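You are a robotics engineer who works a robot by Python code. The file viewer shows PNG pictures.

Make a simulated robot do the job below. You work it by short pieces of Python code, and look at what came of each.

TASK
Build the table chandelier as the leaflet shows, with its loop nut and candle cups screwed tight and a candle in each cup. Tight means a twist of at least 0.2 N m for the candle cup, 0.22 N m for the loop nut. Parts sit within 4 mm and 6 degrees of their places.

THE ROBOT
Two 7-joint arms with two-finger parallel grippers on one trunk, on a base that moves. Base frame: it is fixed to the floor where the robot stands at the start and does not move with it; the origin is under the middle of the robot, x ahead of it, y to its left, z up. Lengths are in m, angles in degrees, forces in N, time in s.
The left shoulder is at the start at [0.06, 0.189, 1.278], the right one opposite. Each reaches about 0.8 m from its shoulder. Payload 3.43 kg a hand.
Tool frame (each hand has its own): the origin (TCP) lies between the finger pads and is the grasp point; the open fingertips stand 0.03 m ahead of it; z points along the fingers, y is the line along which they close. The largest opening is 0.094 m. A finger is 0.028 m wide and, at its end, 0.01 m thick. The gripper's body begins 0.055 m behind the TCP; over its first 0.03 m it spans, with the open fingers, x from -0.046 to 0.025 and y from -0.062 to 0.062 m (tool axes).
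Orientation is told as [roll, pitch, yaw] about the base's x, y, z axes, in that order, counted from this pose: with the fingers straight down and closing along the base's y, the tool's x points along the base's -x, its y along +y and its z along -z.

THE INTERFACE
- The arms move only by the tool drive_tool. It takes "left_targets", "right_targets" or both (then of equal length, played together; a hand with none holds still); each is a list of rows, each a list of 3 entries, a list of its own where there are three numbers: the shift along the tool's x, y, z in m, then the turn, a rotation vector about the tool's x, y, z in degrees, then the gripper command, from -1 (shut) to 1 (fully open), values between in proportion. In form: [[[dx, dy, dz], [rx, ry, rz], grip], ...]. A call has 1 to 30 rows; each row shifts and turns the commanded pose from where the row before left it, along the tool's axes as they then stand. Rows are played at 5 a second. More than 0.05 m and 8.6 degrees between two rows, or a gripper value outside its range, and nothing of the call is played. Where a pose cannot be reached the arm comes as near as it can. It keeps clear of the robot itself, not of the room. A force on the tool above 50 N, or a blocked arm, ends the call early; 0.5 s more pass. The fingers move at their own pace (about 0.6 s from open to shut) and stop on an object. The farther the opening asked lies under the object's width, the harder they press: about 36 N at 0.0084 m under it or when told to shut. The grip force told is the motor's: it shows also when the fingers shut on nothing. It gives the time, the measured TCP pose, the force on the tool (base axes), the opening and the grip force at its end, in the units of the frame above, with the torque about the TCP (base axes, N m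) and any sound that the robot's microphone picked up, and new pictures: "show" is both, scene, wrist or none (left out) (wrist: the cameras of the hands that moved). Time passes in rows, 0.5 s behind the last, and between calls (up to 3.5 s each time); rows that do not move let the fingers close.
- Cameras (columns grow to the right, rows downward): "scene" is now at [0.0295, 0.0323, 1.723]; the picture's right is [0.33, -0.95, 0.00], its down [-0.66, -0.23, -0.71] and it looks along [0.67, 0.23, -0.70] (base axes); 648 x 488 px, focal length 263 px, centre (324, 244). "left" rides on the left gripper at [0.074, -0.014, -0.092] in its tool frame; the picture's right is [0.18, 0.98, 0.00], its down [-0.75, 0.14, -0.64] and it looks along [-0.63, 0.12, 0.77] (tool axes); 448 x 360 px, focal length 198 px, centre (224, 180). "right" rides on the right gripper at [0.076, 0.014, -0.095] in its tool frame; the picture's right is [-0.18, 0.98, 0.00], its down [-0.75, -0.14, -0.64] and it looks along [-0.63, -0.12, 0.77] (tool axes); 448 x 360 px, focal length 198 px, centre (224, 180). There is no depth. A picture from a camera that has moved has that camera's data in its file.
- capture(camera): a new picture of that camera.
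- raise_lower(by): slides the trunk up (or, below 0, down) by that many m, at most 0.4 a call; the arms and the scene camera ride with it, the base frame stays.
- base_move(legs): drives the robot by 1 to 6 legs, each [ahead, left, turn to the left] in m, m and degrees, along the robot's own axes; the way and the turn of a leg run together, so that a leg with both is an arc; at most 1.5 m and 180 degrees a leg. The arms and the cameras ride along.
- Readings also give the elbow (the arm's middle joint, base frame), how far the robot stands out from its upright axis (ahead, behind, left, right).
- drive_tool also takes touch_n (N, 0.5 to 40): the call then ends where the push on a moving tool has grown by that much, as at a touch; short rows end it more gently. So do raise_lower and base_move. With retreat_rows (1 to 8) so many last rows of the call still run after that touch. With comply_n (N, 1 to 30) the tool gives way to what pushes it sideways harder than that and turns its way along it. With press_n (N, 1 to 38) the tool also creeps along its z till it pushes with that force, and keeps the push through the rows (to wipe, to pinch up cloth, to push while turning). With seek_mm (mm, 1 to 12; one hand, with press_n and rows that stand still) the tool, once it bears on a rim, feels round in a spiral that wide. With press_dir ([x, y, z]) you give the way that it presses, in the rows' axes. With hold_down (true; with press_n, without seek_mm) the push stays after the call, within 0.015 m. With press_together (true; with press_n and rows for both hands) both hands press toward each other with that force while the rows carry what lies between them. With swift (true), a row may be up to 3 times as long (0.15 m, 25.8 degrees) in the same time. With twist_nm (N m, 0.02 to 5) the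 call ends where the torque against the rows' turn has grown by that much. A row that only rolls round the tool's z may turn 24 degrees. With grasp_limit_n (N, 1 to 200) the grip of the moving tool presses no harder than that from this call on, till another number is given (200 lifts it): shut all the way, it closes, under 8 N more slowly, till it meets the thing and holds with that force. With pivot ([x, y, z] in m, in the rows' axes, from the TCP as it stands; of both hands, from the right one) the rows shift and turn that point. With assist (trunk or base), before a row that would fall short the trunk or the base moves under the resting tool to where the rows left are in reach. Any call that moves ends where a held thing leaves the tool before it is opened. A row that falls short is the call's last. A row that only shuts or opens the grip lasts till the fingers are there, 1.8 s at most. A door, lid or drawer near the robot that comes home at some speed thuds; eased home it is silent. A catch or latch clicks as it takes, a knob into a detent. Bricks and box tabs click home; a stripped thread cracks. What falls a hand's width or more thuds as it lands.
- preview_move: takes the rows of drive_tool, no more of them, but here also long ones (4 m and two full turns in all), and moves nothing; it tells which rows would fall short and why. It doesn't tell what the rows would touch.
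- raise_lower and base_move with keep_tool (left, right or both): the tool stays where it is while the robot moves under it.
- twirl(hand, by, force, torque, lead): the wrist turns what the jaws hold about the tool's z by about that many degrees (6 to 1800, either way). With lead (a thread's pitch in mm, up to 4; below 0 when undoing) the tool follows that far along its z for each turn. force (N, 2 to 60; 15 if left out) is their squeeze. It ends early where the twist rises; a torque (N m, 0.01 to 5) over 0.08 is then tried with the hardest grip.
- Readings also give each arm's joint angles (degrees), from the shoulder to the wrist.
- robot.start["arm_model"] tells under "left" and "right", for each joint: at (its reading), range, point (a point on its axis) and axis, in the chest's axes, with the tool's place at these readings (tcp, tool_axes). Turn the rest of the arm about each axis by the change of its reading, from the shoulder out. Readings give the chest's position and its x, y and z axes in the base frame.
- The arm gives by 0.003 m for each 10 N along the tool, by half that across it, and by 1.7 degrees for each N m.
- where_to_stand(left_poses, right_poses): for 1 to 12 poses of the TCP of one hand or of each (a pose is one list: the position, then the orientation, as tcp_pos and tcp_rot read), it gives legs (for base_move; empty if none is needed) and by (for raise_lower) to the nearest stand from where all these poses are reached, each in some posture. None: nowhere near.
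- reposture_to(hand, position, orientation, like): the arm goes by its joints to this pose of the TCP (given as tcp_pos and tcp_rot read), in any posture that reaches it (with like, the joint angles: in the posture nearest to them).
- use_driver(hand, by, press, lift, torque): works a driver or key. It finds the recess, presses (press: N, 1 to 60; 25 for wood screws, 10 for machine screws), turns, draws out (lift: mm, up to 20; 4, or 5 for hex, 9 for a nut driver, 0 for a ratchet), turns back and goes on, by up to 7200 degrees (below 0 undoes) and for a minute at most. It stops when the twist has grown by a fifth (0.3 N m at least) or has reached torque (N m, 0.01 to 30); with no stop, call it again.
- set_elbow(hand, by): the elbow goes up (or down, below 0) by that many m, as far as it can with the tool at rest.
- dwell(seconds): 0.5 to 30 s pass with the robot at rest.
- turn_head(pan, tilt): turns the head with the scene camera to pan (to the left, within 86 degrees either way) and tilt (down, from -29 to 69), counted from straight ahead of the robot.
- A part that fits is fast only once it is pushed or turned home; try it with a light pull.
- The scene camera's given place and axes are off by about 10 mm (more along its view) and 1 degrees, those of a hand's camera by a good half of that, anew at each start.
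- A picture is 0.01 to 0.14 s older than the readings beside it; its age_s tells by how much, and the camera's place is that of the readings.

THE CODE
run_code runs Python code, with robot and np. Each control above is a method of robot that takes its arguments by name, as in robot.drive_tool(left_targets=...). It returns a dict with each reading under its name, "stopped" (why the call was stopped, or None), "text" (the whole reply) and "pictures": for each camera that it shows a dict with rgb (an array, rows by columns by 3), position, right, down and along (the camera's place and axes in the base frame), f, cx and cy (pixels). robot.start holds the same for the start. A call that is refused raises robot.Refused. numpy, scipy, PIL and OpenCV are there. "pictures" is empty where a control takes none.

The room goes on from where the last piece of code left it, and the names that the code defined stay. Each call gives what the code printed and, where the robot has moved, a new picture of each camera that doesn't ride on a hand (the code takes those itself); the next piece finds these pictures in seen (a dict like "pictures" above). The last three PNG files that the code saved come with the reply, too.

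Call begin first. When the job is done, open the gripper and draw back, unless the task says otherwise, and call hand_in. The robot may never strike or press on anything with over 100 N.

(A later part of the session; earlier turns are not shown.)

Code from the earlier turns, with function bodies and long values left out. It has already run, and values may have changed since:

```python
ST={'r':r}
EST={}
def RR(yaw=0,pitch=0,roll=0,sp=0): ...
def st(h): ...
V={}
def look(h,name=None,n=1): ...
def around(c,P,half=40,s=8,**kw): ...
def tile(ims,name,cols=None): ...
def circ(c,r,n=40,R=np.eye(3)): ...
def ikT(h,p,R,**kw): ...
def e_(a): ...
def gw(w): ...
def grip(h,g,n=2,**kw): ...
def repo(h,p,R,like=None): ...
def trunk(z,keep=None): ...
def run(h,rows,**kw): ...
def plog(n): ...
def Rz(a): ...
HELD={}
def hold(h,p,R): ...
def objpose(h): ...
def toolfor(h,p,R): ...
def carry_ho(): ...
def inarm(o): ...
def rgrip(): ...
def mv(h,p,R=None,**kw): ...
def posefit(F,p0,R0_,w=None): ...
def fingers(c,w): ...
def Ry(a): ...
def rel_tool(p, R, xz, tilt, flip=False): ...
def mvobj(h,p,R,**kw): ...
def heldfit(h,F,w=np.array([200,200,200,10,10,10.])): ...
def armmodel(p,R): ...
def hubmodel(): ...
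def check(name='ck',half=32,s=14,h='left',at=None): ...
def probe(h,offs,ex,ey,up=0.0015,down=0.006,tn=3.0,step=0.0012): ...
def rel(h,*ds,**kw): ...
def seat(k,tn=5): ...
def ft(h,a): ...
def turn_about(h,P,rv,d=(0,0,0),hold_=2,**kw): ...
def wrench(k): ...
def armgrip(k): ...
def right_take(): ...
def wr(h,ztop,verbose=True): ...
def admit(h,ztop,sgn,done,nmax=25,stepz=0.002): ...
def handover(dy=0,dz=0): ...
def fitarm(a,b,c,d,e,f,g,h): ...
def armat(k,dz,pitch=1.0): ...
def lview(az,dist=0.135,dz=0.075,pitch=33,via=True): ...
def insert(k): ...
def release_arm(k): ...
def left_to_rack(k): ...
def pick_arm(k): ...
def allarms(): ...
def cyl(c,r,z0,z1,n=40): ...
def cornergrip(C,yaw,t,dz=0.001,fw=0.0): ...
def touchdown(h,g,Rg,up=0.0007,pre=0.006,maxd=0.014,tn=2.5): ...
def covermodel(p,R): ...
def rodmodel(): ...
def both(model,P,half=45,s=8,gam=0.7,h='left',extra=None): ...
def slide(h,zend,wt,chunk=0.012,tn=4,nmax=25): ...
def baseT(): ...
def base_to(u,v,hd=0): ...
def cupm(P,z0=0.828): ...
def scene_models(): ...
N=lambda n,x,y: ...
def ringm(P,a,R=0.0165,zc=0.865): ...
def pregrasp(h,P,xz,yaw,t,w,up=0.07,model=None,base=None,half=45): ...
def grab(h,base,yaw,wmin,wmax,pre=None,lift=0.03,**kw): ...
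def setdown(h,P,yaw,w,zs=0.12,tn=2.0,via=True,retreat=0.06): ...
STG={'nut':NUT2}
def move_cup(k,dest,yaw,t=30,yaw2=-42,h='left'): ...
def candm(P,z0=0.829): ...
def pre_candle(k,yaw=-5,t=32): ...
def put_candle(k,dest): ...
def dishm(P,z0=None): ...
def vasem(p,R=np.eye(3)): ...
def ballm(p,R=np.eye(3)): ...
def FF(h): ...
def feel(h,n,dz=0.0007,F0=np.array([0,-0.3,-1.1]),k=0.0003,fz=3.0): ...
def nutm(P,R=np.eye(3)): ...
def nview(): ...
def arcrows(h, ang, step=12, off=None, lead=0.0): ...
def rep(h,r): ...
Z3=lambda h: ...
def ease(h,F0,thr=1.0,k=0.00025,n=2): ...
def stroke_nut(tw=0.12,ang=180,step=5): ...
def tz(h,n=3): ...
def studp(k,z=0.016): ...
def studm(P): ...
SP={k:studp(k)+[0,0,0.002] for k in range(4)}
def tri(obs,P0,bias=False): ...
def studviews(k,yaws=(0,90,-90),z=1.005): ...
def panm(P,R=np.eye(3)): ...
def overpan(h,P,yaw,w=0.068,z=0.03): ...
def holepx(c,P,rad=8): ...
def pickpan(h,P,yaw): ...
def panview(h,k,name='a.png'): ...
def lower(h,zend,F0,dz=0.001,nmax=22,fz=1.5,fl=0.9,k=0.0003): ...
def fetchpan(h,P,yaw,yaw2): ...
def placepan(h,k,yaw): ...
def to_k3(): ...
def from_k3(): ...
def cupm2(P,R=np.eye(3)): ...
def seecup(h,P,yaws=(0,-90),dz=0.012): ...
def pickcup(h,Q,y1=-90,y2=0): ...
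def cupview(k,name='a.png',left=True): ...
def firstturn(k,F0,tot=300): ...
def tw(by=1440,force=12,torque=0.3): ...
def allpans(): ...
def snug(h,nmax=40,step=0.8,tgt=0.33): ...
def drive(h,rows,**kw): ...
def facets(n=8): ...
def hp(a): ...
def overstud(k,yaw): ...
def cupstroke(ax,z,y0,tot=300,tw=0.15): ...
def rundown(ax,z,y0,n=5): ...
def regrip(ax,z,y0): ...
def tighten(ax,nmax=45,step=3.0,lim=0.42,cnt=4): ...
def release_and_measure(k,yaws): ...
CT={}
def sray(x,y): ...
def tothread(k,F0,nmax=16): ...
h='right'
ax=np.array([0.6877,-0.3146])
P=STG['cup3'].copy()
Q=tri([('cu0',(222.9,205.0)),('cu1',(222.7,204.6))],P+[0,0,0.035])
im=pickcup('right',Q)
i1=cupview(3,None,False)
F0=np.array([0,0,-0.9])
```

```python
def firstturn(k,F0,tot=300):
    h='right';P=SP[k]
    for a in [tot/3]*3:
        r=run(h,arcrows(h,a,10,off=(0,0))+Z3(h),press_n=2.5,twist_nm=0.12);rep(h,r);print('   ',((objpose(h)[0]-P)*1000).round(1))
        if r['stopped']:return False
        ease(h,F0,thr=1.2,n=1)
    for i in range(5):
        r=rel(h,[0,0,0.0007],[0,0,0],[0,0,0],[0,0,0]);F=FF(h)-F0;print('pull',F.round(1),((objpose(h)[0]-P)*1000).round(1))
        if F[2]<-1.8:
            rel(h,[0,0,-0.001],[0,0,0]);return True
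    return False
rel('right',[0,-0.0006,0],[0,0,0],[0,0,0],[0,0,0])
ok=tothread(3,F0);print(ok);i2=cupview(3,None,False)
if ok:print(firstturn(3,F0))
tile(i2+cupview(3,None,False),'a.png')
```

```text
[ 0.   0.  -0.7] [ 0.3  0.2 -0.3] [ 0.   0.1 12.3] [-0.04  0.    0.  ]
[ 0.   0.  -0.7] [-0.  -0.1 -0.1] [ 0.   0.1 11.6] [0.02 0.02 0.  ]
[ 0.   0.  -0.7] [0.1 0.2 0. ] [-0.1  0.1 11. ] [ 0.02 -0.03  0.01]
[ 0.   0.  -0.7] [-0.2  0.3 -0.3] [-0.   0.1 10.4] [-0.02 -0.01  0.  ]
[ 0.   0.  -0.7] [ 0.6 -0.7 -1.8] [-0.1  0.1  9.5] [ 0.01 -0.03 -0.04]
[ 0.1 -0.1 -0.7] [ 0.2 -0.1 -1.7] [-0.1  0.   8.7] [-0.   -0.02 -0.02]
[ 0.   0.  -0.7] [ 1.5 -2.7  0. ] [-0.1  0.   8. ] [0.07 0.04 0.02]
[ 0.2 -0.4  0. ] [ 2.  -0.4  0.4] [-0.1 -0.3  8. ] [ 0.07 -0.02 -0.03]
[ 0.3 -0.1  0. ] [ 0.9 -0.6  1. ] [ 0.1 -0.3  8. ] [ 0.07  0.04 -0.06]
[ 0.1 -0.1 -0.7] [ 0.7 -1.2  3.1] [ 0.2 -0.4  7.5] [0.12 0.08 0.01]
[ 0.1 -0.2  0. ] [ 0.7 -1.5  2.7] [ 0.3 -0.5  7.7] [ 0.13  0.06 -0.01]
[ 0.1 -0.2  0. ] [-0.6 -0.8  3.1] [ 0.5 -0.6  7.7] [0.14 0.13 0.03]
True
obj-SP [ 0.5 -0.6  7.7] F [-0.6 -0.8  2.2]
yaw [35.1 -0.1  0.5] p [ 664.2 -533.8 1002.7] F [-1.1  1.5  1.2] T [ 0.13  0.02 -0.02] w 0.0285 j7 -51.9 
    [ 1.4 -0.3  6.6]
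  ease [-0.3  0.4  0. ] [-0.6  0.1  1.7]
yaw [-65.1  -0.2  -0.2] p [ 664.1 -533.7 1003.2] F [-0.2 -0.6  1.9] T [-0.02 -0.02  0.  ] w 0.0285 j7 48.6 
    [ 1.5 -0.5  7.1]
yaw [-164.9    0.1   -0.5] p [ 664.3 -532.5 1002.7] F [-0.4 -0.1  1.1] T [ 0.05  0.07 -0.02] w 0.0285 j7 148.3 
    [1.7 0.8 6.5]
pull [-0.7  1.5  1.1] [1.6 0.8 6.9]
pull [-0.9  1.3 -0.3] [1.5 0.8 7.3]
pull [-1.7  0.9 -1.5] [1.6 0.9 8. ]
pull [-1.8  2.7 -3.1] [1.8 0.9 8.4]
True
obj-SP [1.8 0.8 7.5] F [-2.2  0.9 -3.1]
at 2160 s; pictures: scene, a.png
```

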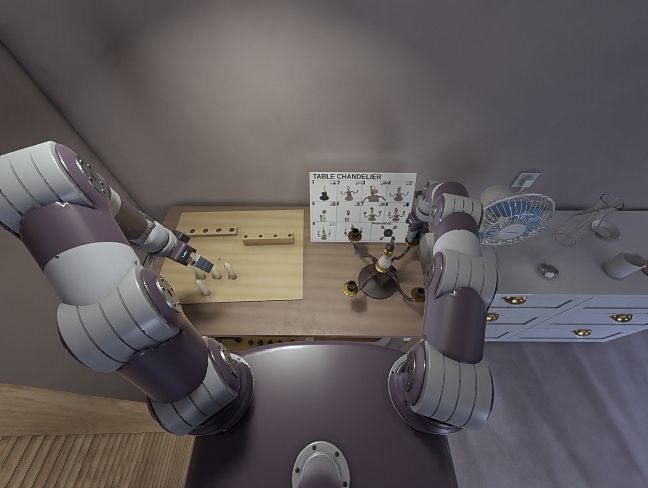

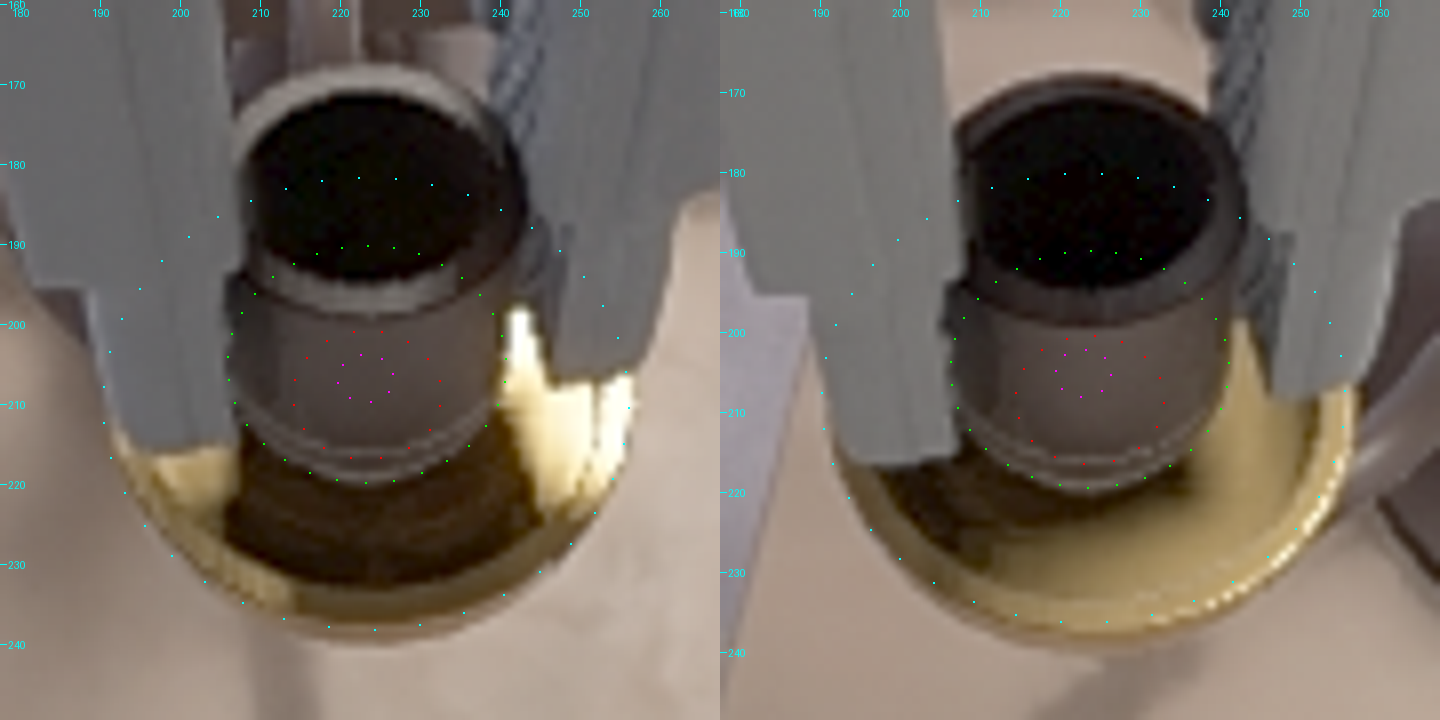

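```python
rel(h,[0,0,-0.0008],[0,0,0])
ax=np.array([0.6636,-0.5334])
ok=rundown(ax,1.0030,135);print(ok)
if ok:
    regrip(ax,0.9995,110)
    ok=tighten(ax,nmax=55,lim=0.42);print(ok)
cupview(3,'b.png',False)
if ok:release_and_measure(3,(-52,38))
```

```text
yaw [135.  -0.   0.] p [ 663.3 -533.5 1003.3] F [ 0.2 -0.2  0.3] T [-0.03  0.03  0.01] w 0.0283 j7 -151.6 
yaw [-15.5  -0.4   0.3] p [ 662.6 -533.3 1002.3] F [-1.5  1.3  2.5] T [ 0.23  0.24 -0.05] w 0.0283 j7 -1.4 
  ease [-0.3  0.3  0. ] [ 0.1 -0.4  3. ]
yaw [-165.4    0.2   -0.3] p [ 663.1 -533.3 1001.8] F [ 0.7 -1.   2.9] T [0.2  0.08 0.05] w 0.0283 j7 148.6 
yaw [134.9   0.2  -0.4] p [ 663.7 -533.8 1002.1] F [-0.5  0.  -0. ] T [0.02 0.01 0.03] w 0.0285 j7 -152.1 
yaw [-15.1  -0.2   0.1] p [ 662.9 -533.1 1001.1] F [-0.6  0.6  1.9] T [-0.04  0.22  0.  ] w 0.0285 j7 -1.6 
yaw [-165.1   -0.2   -0.4] p [ 662.9 -534.  1002.1] F [ 1.3 -1.4  2.9] T [0.01 0.29 0.  ] w 0.0285 j7 147.9 
  ease [ 0.3 -0.3  0. ] [-0.5 -0.8  2.4]
yaw [135.3  -0.    0.2] p [ 663.7 -533.2 1001.1] F [-0.2 -0.  -0.1] T [-0.01 -0.08  0.  ] w 0.0286 j7 -151.6 
yaw [-14.9  -0.4   0.1] p [ 664.4 -533.6 1000.2] F [-0.1  0.9  2.3] T [ 0.34  0.04 -0.04] w 0.0286 j7 -1.8 
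yaw [-164.7    0.1   -0.1] p [ 664.2 -532.7  999.7] F [ 0.3 -1.2  2.9] T [ 0.31 -0.02  0.05] w 0.0286 j7 148.3 
yaw [135.1   0.2  -0.2] p [ 663.5 -533.5 1000.4] F [ 1.  -0.   0.5] T [ 0.   -0.01 -0.05] w 0.0286 j7 -152.2 
yaw [-14.9  -0.4   0.2] p [ 662.4 -533.8 1000.3] F [-2.3  1.5  2.9] T [0.1  0.22 0.05] w 0.0286 j7 -2.0 
  ease [-0.5  0.3  0. ] [-0.8  2.   1.5]
yaw [-111.    -0.1   -0.3] p [ 661.8 -534.   999.4] F [0.3 0.4 0.3] T [-0.04 -0.01 -0.06] w 0.0286 j7 94.1 stopped in row 11 (right hand): the torque grew by the amount asked; the commanded pose is now the measured one
True
yaw [109.9  -0.1   0.2] p [ 663.5 -532.8  999.2] F [-1.   0.6 -0.1] T [0.03 0.03 0.05] w 0.0288 j7 -126.3 
yaw [109.9  -0.1   0.1] p [ 663.5 -533.1  999.2] F [-1.   0.7  0.2] T [0.05 0.02 0.04] w 0.0288 j7 -126.3 
0.10/28.5 0.04/28.4 0.16/28.7 0.13/28.7 0.14/28.7 0.16/28.7 0.14/28.7 0.19/28.7 0.21/28.7 0.19/28.7 0.21/28.7 0.22/28.7 0.13/28.7 0.20/28.7 0.19/28.7 0.23/28.7 0.26/28.7 0.25/28.7 0.27/28.7 0.27/28.7 0.24/28.7 0.28/28.7 0.29/28.7 0.30/28.7 0.36/28.7 0.38/28.7 0.33/28.7 0.30/28.7 0.44/28.7 0.34/28.7 0.37/28.7 0.41/28.7 0.38/28.7 0.45/28.7 0.44/28.7 0.41/28.7 0.50/28.7 
yaw [ 0.2 -0.3  0. ] p [ 663.  -534.   998.7] F [-4.4 -1.1  2.2] T [0.01 0.25 0.5 ] w 0.0287 j7 -16.7 
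True
obj-SP [ 0.2 -0.8  2.6] F [-4.4 -1.1  2.2]
yaw [ 0.2 -0.2 -0.1] p [ 663.2 -533.7  998.7] F [-3.1  0.9  1.2] T [0.22 0.16 0.09] w 0.0287 j7 -16.6
at 2258 s; pictures: scene, b.png, a.png
```

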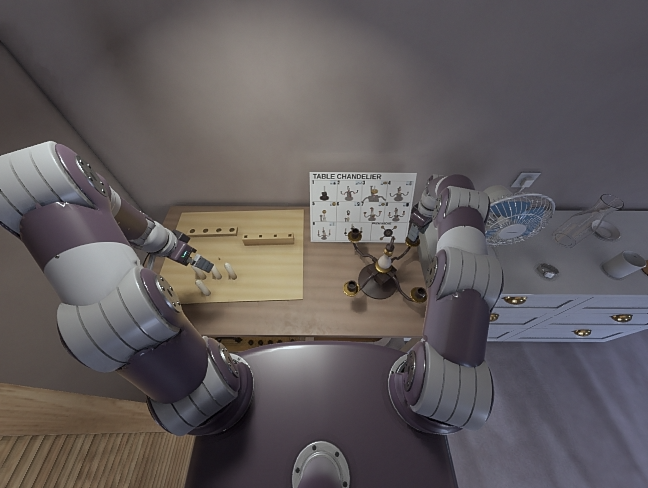

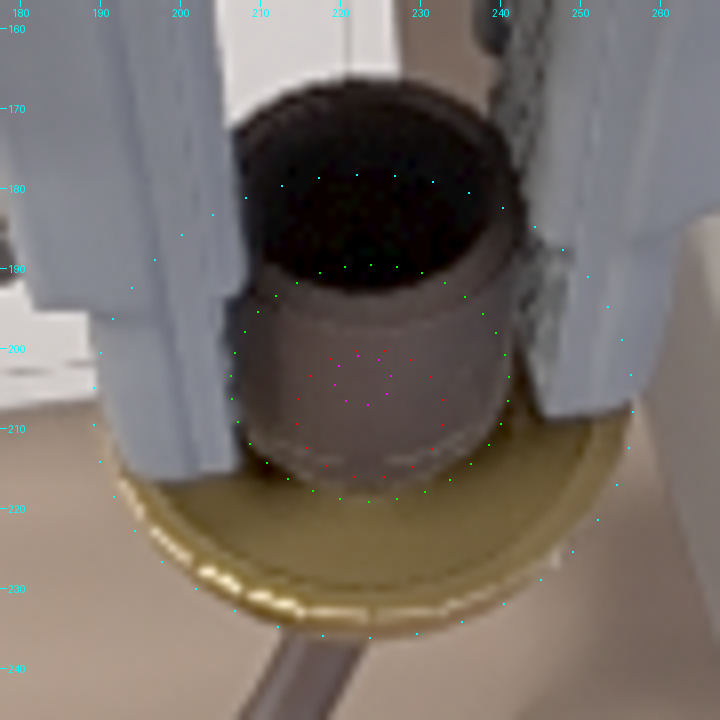

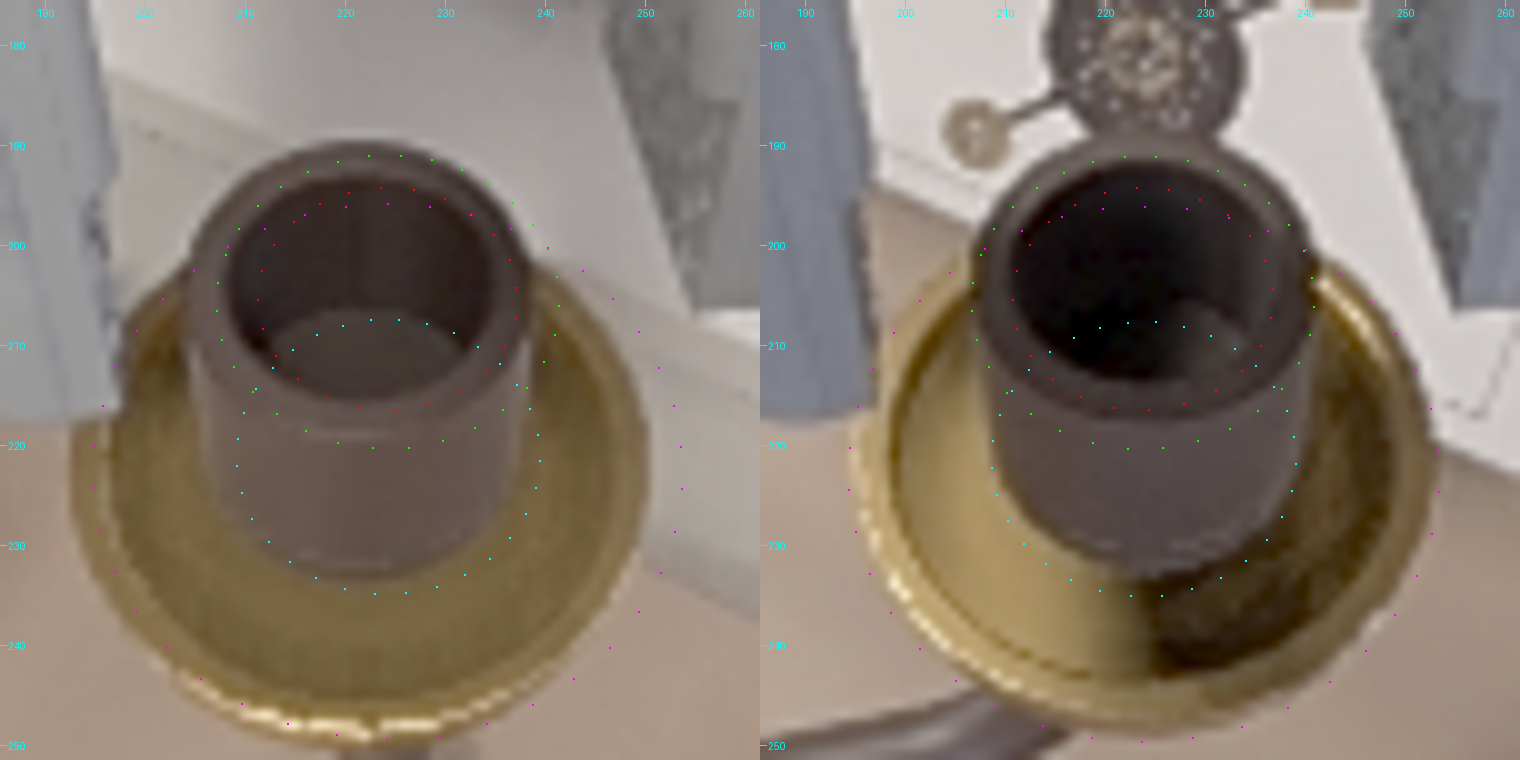

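```python
CT[3]=tri([('cu0',(221.4,204.3)),('cu1',(223.8,202.9))],SP[3]+[0,0,0.038]);print(CT[3]-SP[3])
C0=np.array([0.5655,-0.4113,0])
def polar(P):
    d=P-C0;return round(float(np.degrees(np.arctan2(d[1],d[0]))%90),2),round(float(np.hypot(d[0],d[1])),4)
for k in range(4):print(k,polar(SP[k]),polar(CT[k]) if k in CT else None)
```

```text
tri [ 0.6646 -0.5323  0.987 ] res [ 0.2  0.3  0.2 -0.3]
[0.0021 0.0008 0.0377]
0 (37.94, 0.1568) (37.97, 0.156)
1 (38.14, 0.1565) None
2 (38.32, 0.1562) (38.59, 0.156)
3 (38.53, 0.1557) (39.32, 0.1564)
at 2258 s; pictures: none, as the robot has not moved
```

```python
def nudge(k,dist,yaw):
    # push cup k by dist along tool +y (negative: -y)
    h='right';P=CT[k];ey=e_(yaw+90);sg=np.sign(dist)
    mv(h,[P[0],P[1],P[2]+0.04],RR(yaw,0),grip=gw(0.037),hold=1)
    mv(h,[P[0],P[1],P[2]+0.014],RR(yaw,0),step=0.006,hold=2,touch_n=3);assert not ST['r']['stopped']
    mv(h,[P[0],P[1],P[2]+0.014],RR(yaw,0),hold=2)
    gap=(ST['r']['right_grip_width']-0.0293)/2;tot=gap+abs(dist)+0.0003;n=int(np.ceil(tot/0.001))
    for i in range(n):
        r=rel(h,sg*ey*tot/n,[0,0,0],[0,0,0],[0,0,0]);print(round((i+1)*tot/n*1000,1),round(float(FF(h)@ey),1),end=' | ')
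        if abs(FF(h)@ey)>5.5:break
    rel(h,-sg*ey*gap,[0,0,0]);rel(h,*[[0,0,0.01]]*3,[0,0,0],touch_n=3)
def measure(k,yaws=(-52,38)):
    ims=[];P=SP[k];h='right'
    for i,y in enumerate(yaws):
        g=[P[0],P[1],P[2]+0.003+0.035+0.0305+0.012]
        mv(h,g,RR(y,0),step=0.02,hold=1);mv(h,g,RR(y,0),hold=1)
        c=look(h,'cu%d'%i,3);ims.append(around(c,P+[0,0,0.022],38,10,gam=0.6,curves=cupm2(P+[0,0,0.0035])+[panm(P+[0,0,0.001])[0]]))
    tile(ims,'a.png')
nudge(3,-0.0029,-52);measure(3)
```

```text
0.9 0.2 | 1.8 0.0 | 2.8 -0.3 | 3.7 0.6 | 4.6 0.3 | 5.5 1.2 | 6.5 0.9 | 7.4 1.6 |
at 2277 s; pictures: scene, a.png
```

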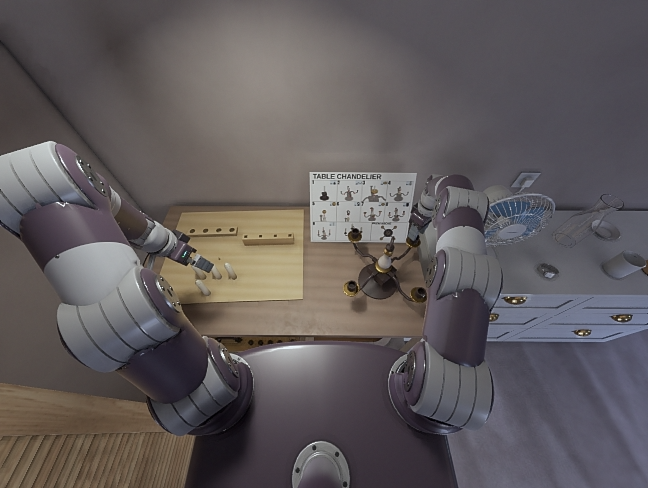

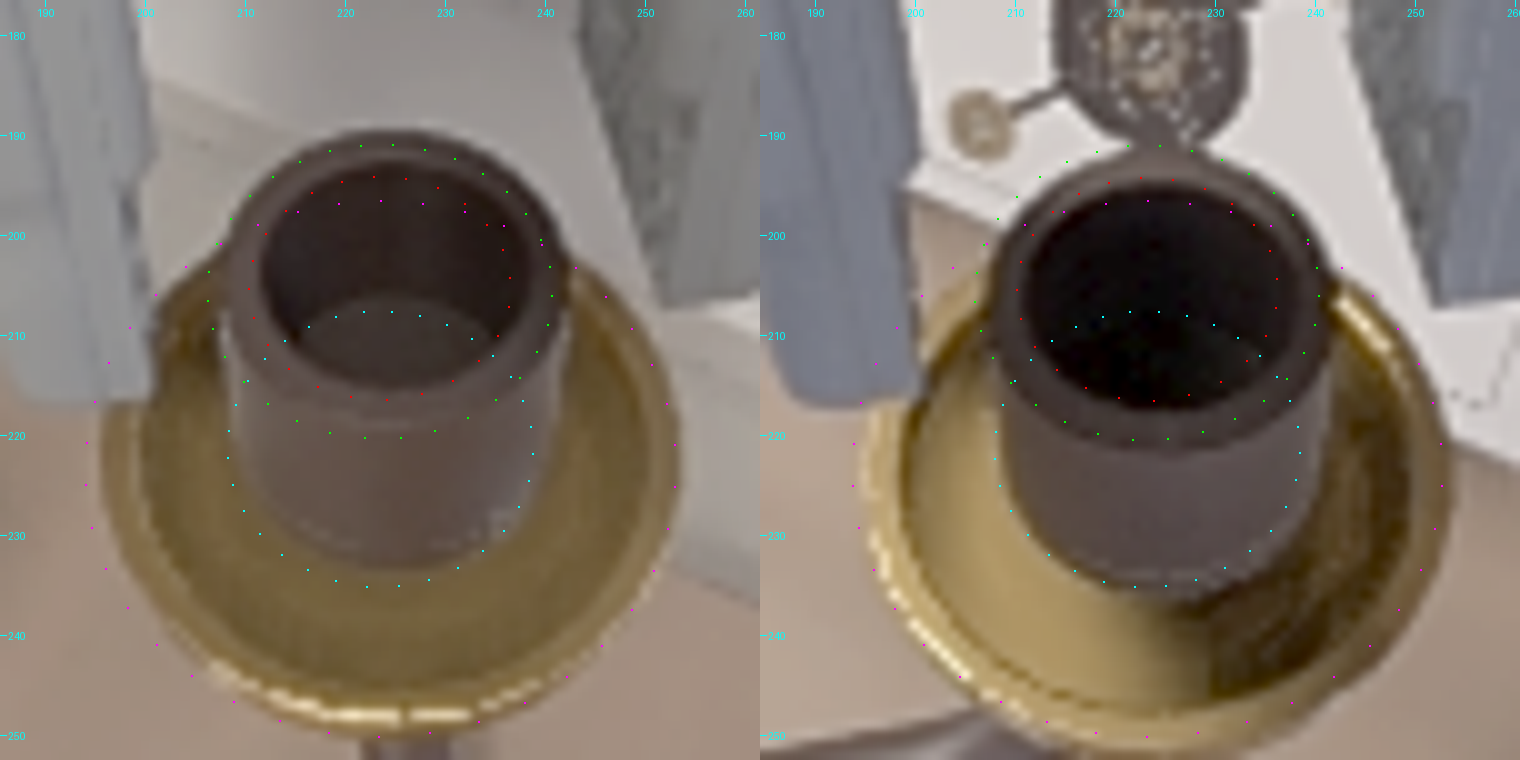

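```python
CT[3]=tri([('cu0',(225.0,204.2)),('cu1',(224.6,206.5))],SP[3]+[0,0,0.038]);print(polar(CT[3]))
from_k3();mv('right',[SP[1][0],SP[1][1],1.08],RR(-52,0));measure(1)
dz=1.405-ST['r']['chest position'][2]
for k in range(4):
    for z in (1.12,1.10,1.075):print(k,z,ikT('right',[SP[k][0],SP[k][1],z],RR(0,0),dz=dz))
print(ikT('right',[0.45,-0.1,0.924],RR(0,0),dz=dz))
for c in('c1','c2','c3','c4'):print(c,ikT('left',STG[c]+[0,0,0.104],RR(0,0),dz=-0.05))
print(ikT('left',[0.45,-0.1,0.924],RR(0,0),dz=-0.05))
```

```text
tri [ 0.6619 -0.5346  0.9872] res [-0.1 -0.1 -0.1  0.1]
(38.02, 0.1565)
SHORT right [ 0.0007 -0.0014  0.0044]
0 1.12 (array([-7., 71.,  8., 48., -0., 54.,  7.]), 0.0)
0 1.1 (array([-7., 73., 10., 44., -0., 53.,  7.]), 0.0)
0 1.075 (array([-7., 77.,  9., 42., -0., 53.,  7.]), 0.0)
1 1.12 (array([-15.,  26.,  42.,  95.,  -0.,  16.,  15.]), 0.0)
1 1.1 (array([-15.,  29.,  43.,  93.,  -0.,  14.,  15.]), 0.0)
1 1.075 (array([-15.,  34.,  44.,  91.,  -0.,  12.,  15.]), 0.0)
2 1.12 (array([ 23.,  25.,  43.,  97.,   0.,  15., -23.]), 0.0)
2 1.1 (array([ 23.,  28.,  44.,  95.,   0.,  13., -23.]), 0.0)
2 1.075 (array([ 23.,  32.,  45.,  92.,   0.,  10., -23.]), 0.0)
3 1.12 (array([ 17.,  67.,  13.,  48.,   0.,  52., -17.]), 0.0)
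3 1.1 (array([ 17.,  70.,  12.,  47.,   0.,  51., -17.]), 0.0)
3 1.075 (array([ 17.,  74.,  11.,  45.,   0.,  50., -17.]), 0.0)
(array([-42.,  75.,  29.,  58.,  -0.,  18.,  42.]), 0.0)
c1 (array([ 20.,  62.,  14.,  74.,   0.,  30., -20.]), 0.0)
c2 (array([ 27.,  67.,  10.,  68.,   0.,  35., -27.]), 0.0)
c3 (array([ 33.,  73.,   6.,  58.,   0.,  42., -33.]), 0.0)
c4 (array([ 34.,  58.,  17.,  79.,   0.,  26., -34.]), 0.0)
(array([-18.,  44.,  31., 101.,   0.,   4.,  18.]), 0.0)
at 2290 s; pictures: scene, a.png
```

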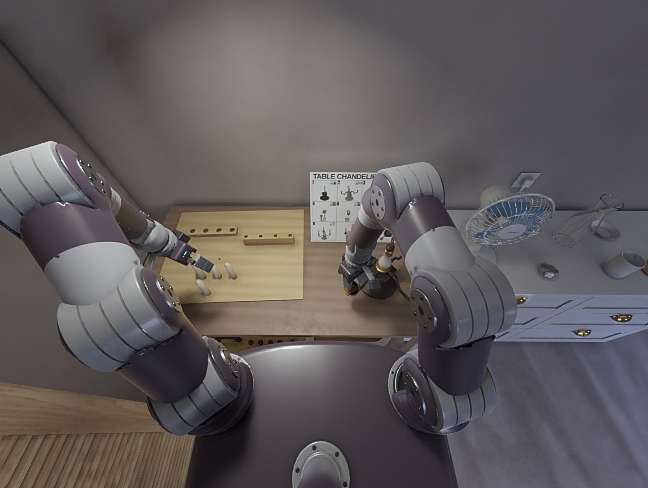

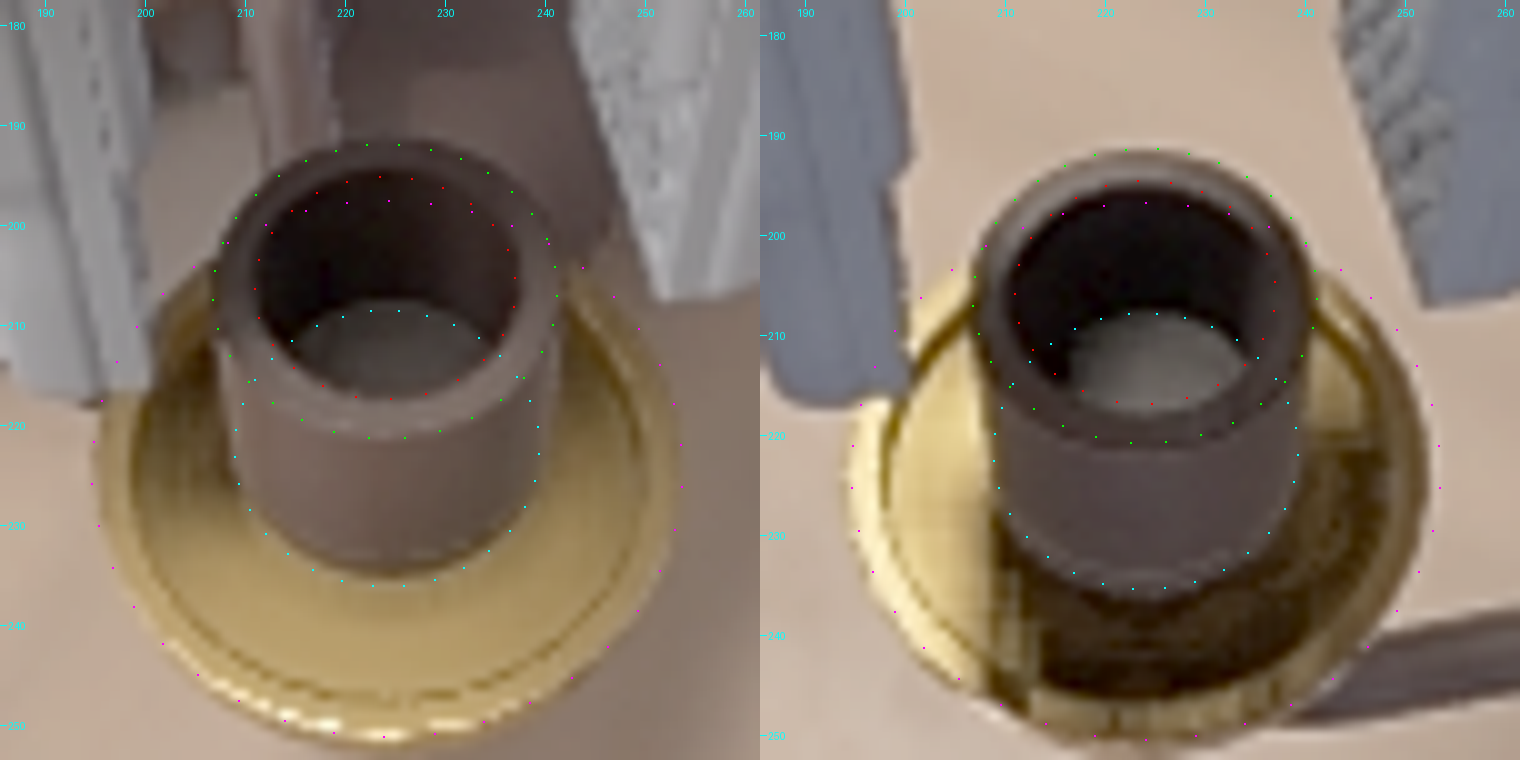

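```python
CT[1]=tri([('cu0',(224.3,206.3)),('cu1',(223.4,206.5))],SP[1]+[0,0,0.038]);print(polar(CT[1]))
mv('right',[0.45,-0.30,1.12],RR(20,0));mv('right',[0.39,-0.45,1.22],RR(10,0))
trunk(1.24);st('left');st('right')
def candm2(P,R=np.eye(3)):
    return [(R@c.T).T+np.array(P) for c in [circ([0,0,0.096],0.0104,24),circ([0,0,0.0],0.0104,24),np.array([[0,0,0.109],[0,0,0.116]])]]
def seecand(h,P,yaws=(0,),z=0.155):
    ims=[]
    for i,y in enumerate(yaws):
        g=P+[0,0,z];mv(h,g,RR(y,0),grip=gw(0.04),step=0.025,hold=1);mv(h,g,RR(y,0),hold=1)
        c=look(h,'ca%d'%i,3);ims.append(around(c,P+[0,0,0.06],40,9,gam=0.9,curves=candm2(P)))
    return ims
P=STG['c1'].copy();P[2]=0.828
mv('left',P+[0,0,0.22],RR(0,0),grip=gw(0.04))
tile(seecand('left',P,(0,70)),'a.png');st('left')
```

```text
tri [ 0.4683 -0.2882  0.9875] res [ 0.3  0.3  0.2 -0.3]
(38.28, 0.1568)
left p [0.4766 0.1822 1.0495] ypr [-25.   14.9  -0.3] F [ 0.  -0.1  0. ] T [-0.01 -0.   -0.03] w 0.094 ff 0.0 q [35.3, 24.0, 21.2, 108.1, 35.0, 23.2, -92.3] 
right p [ 0.3908 -0.4497  1.1315] ypr [10.1 -0.2 -0.2] F [ 0.8 -0.7 -0.2] T [ 0.01 -0.01  0.  ] w 0.0376 ff 0.0 q [15.8, -8.9, 31.6, 120.2, -0.5, 37.0, -25.3] 
left p [0.5806 0.1597 0.9827] ypr [69.9 -0.  -0.1] F [-0.3 -0.   0.6] T [-0.02  0.01  0.02] w 0.0404 ff 0.1 q [20.0, 51.3, 9.8, 83.0, 0.1, 35.7, 49.7]
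at 2301 s; pictures: scene, a.png
```

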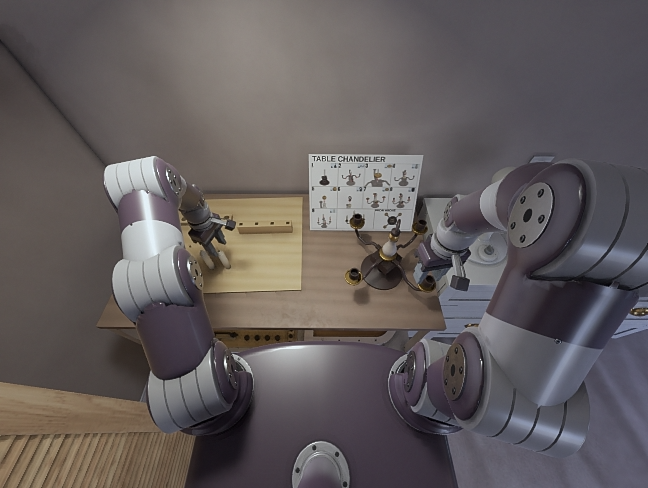

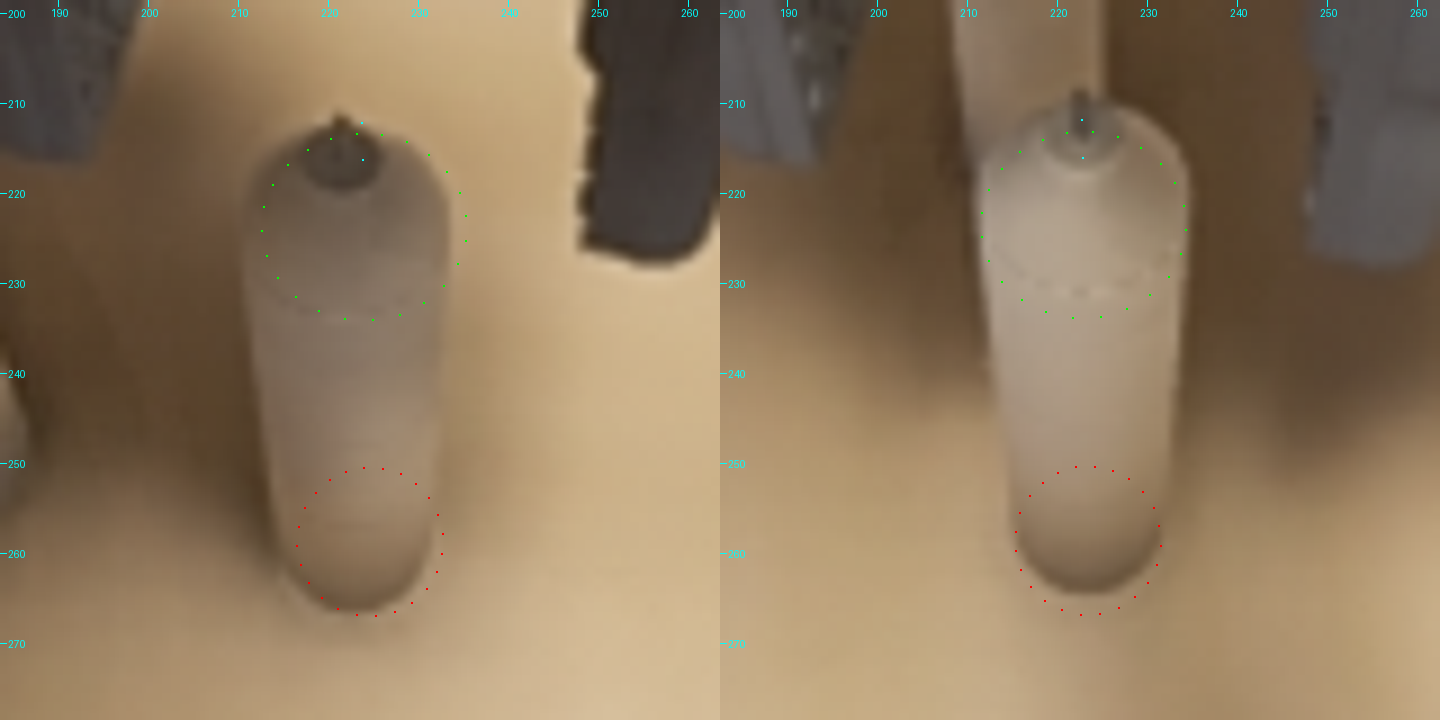

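```python
Q=tri([('ca0',(221.6,215.9)),('ca1',(222.7,213.6))],P+[0,0,0.109])
def pickcand(h,Q,z0,yaw=0):
    g=np.array([Q[0],Q[1],z0+0.096+0.010])
    mv(h,g+[0,0,0.048],RR(yaw,0),grip=gw(0.038),hold=1)
    mv(h,g+[0,0,0.02],RR(yaw,0),step=0.01,hold=1);mv(h,g,RR(yaw,0),step=0.007,hold=1);mv(h,g,RR(yaw,0),hold=1)
    c=look(h,'cg0',2);P=np.array([Q[0],Q[1],z0]);i0=around(c,P+[0,0,0.06],45,7,gam=0.9,curves=candm2(P))
    grip(h,gw(0.026),2)
    r=grip(h,-1,6,grasp_limit_n=18);st(h);assert 0.018<r[h+'_grip_width']<0.0225
    p=EST[h]['p'];hold(h,[p[0],p[1],z0],Rz(yaw))
    r=rel(h,*[[0,0,0.004]]*6,[0,0,0],touch_n=6);assert not r['stopped']
    c=look(h,'cg1',3);p,R=objpose(h)
    return [i0,around(c,p+[0,0,0.06],45,7,gam=0.9,curves=candm2(p,R))]
def stagecand(name,Q,dest):
    h='left';ims=pickcand(h,Q,0.828)
    p,R=objpose(h);mvobj(h,[p[0],p[1],0.975],R,step=0.025)
    mvobj(h,[dest[0],dest[1]+0.0,0.975],Rz(0),step=0.035)
    S=setdown(h,dest,0,0.04,via=False,retreat=0.07,tn=1.5);STG[name]=S
    ims.append(around(V['sd2'],S+[0,0,0.06],45,7,gam=0.9,curves=candm2(S)))
    tile(ims,'a.png')
stagecand('c1',Q,[0.59,-0.16,0.82])
```

```text
tri [0.5808 0.1618 0.9371] res [-0.1 -0.2 -0.1  0.2]
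left p [0.5814 0.1609 0.9346] ypr [0.2 0.1 0.2] F [ 0.2 -0.9  0.8] T [ 0.01 -0.01 -0.04] w 0.0206 ff 17.9 q [20.0, 57.2, 12.3, 78.5, -0.4, 31.8, -19.6] 
touch True [ 0.5888 -0.1582  0.8203] [-0.1 -0.   0.4]
at 2324 s; pictures: scene, a.png
```

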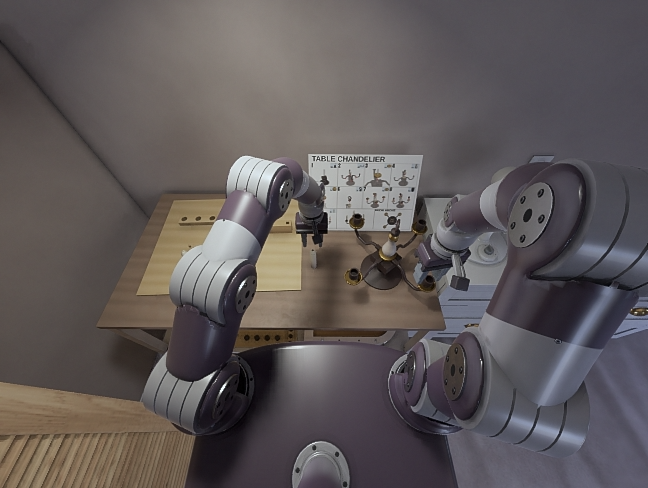

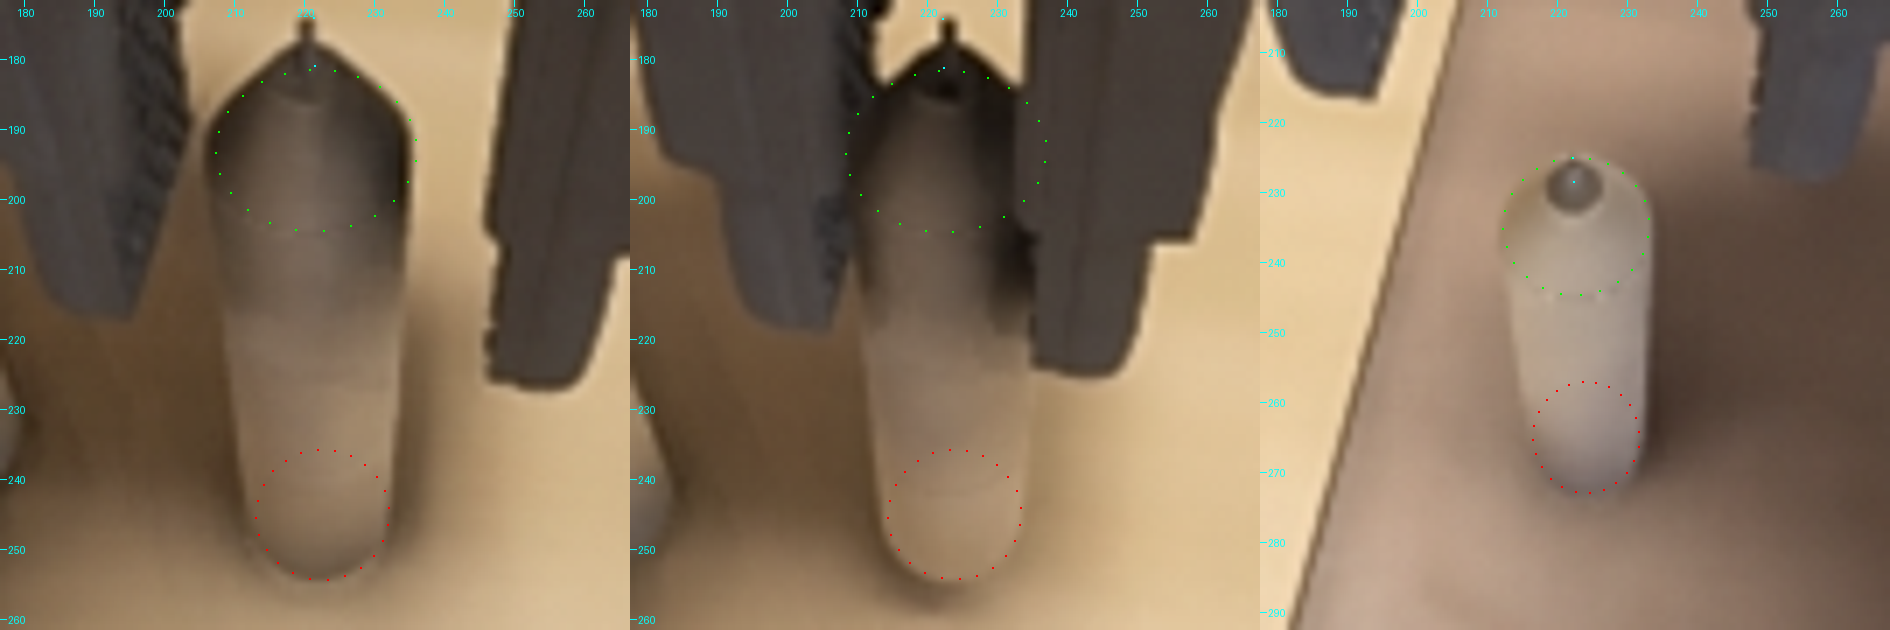

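```python
mv('left',[0.58,-0.14,1.03],RR(0,0));ims=[]
for n in('c2','c3','c4'):
    P=STG[n].copy();P[2]=0.828
    mv('left',P+[0,0,0.19],RR(0,0),grip=gw(0.04))
    ims+=[i.resize((600,600)) for i in seecand('left',P,(0,))];V[n+'v']=V['ca0'];print(n,V['ca0'].proj(P+[0,0,0.109]))
tile(ims,'a.png');st('left')
```

```text
c2 [222.5729 215.9218]
c3 [223.1208 216.8408]
c4 [222.7915 217.1798]
left p [0.512  0.2497 0.9828] ypr [-0.1 -0.  -0.1] F [-0.2  0.1  0.1] T [-0.03 -0.03  0.01] w 0.0397 ff 0.0 q [34.0, 44.4, 19.3, 82.9, 0.1, 33.3, -34.1]
at 2335 s; pictures: scene, a.png
```

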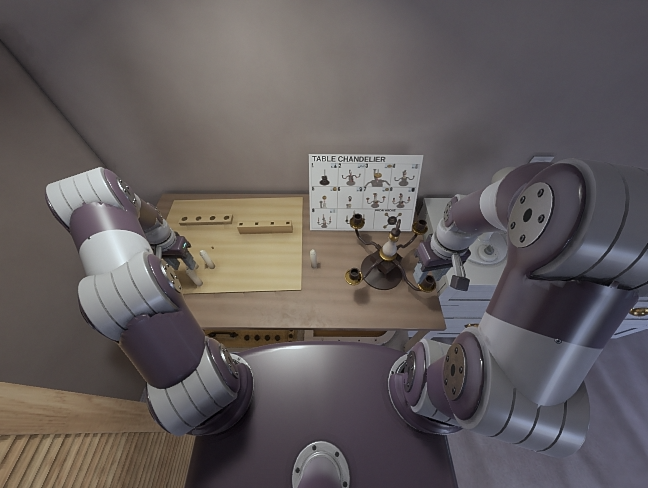

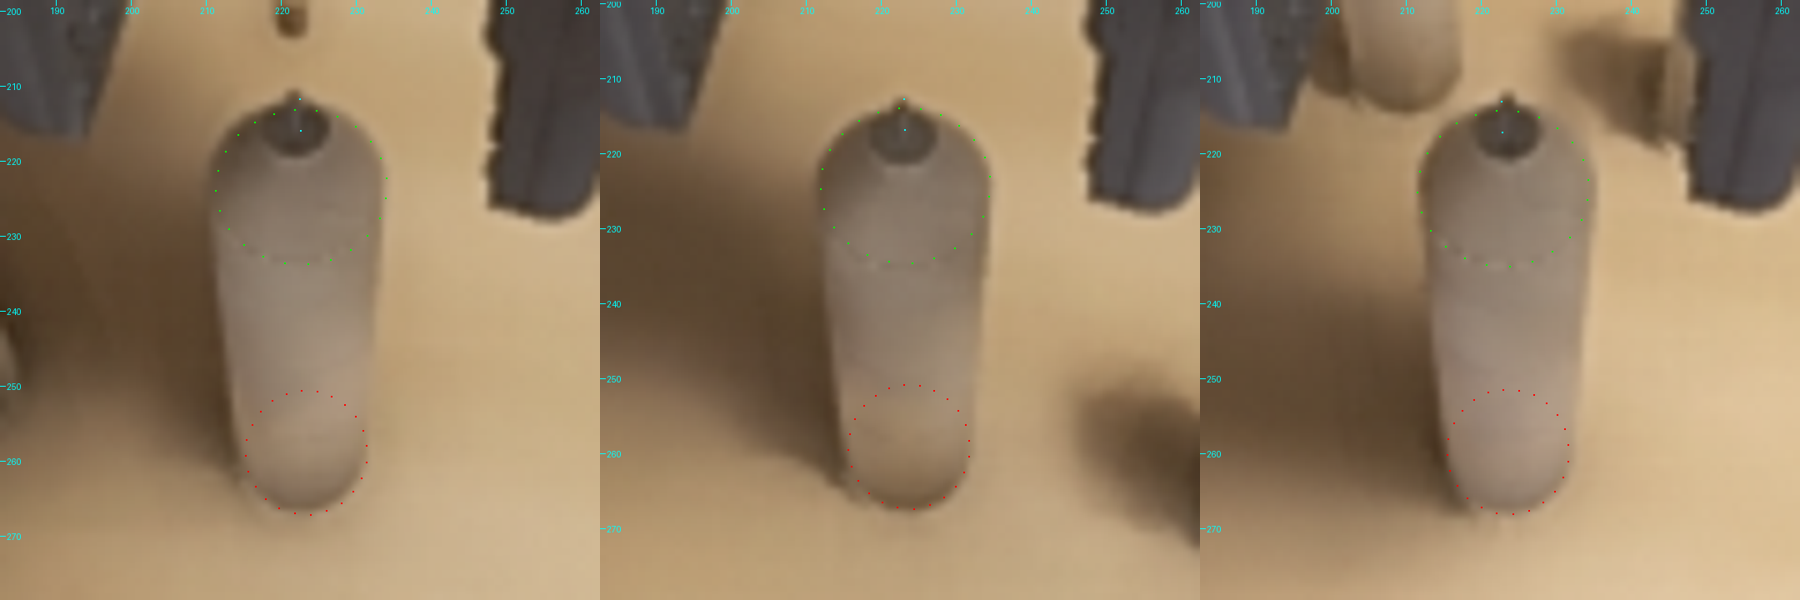

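```python
QC={'c2':V['c2v'].onz(221.9,215.6,0.937),'c3':V['c3v'].onz(222.9,217.5,0.937),'c4':V['c4v'].onz(223.5,217.0,0.937)};print(QC)
stagecand('c4',QC['c4'],[0.52,-0.16,0.82]);import shutil;shutil.copy('a.png','b.png')
mv('left',[0.52,-0.14,1.03],RR(0,0));mv('left',[*QC['c2'][:2],1.03],RR(0,0))
stagecand('c2',QC['c2'],[0.45,-0.16,0.82])
```

```text
{'c2': array([0.581, 0.223, 0.937]), 'c3': array([0.5795, 0.2839, 0.937 ]), 'c4': array([0.5117, 0.2495, 0.937 ])}
left p [0.5117 0.2488 0.9344] ypr [-0.2  0.1  0.2] F [ 0.9  0.2 -0.2] T [ 0.01 -0.02  0.  ] w 0.0208 ff 17.9 q [33.8, 50.6, 21.0, 79.5, -0.1, 28.6, -34.0] 
touch True [ 0.5193 -0.1601  0.8197] [ 0.2  0.2 -0.2]
left p [0.5808 0.2232 0.9338] ypr [-0.1 -0.1  0.2] F [ 0.8 -0.3  0.1] T [ 0.01  0.02 -0.01] w 0.0205 ff 14.8 q [26.9, 58.2, 17.5, 66.0, -0.3, 38.1, -26.7] 
touch True [ 0.4496 -0.1578  0.8204] [ 0.1 -0.  -0.1]
at 2384 s; pictures: scene, b.png, a.png
```

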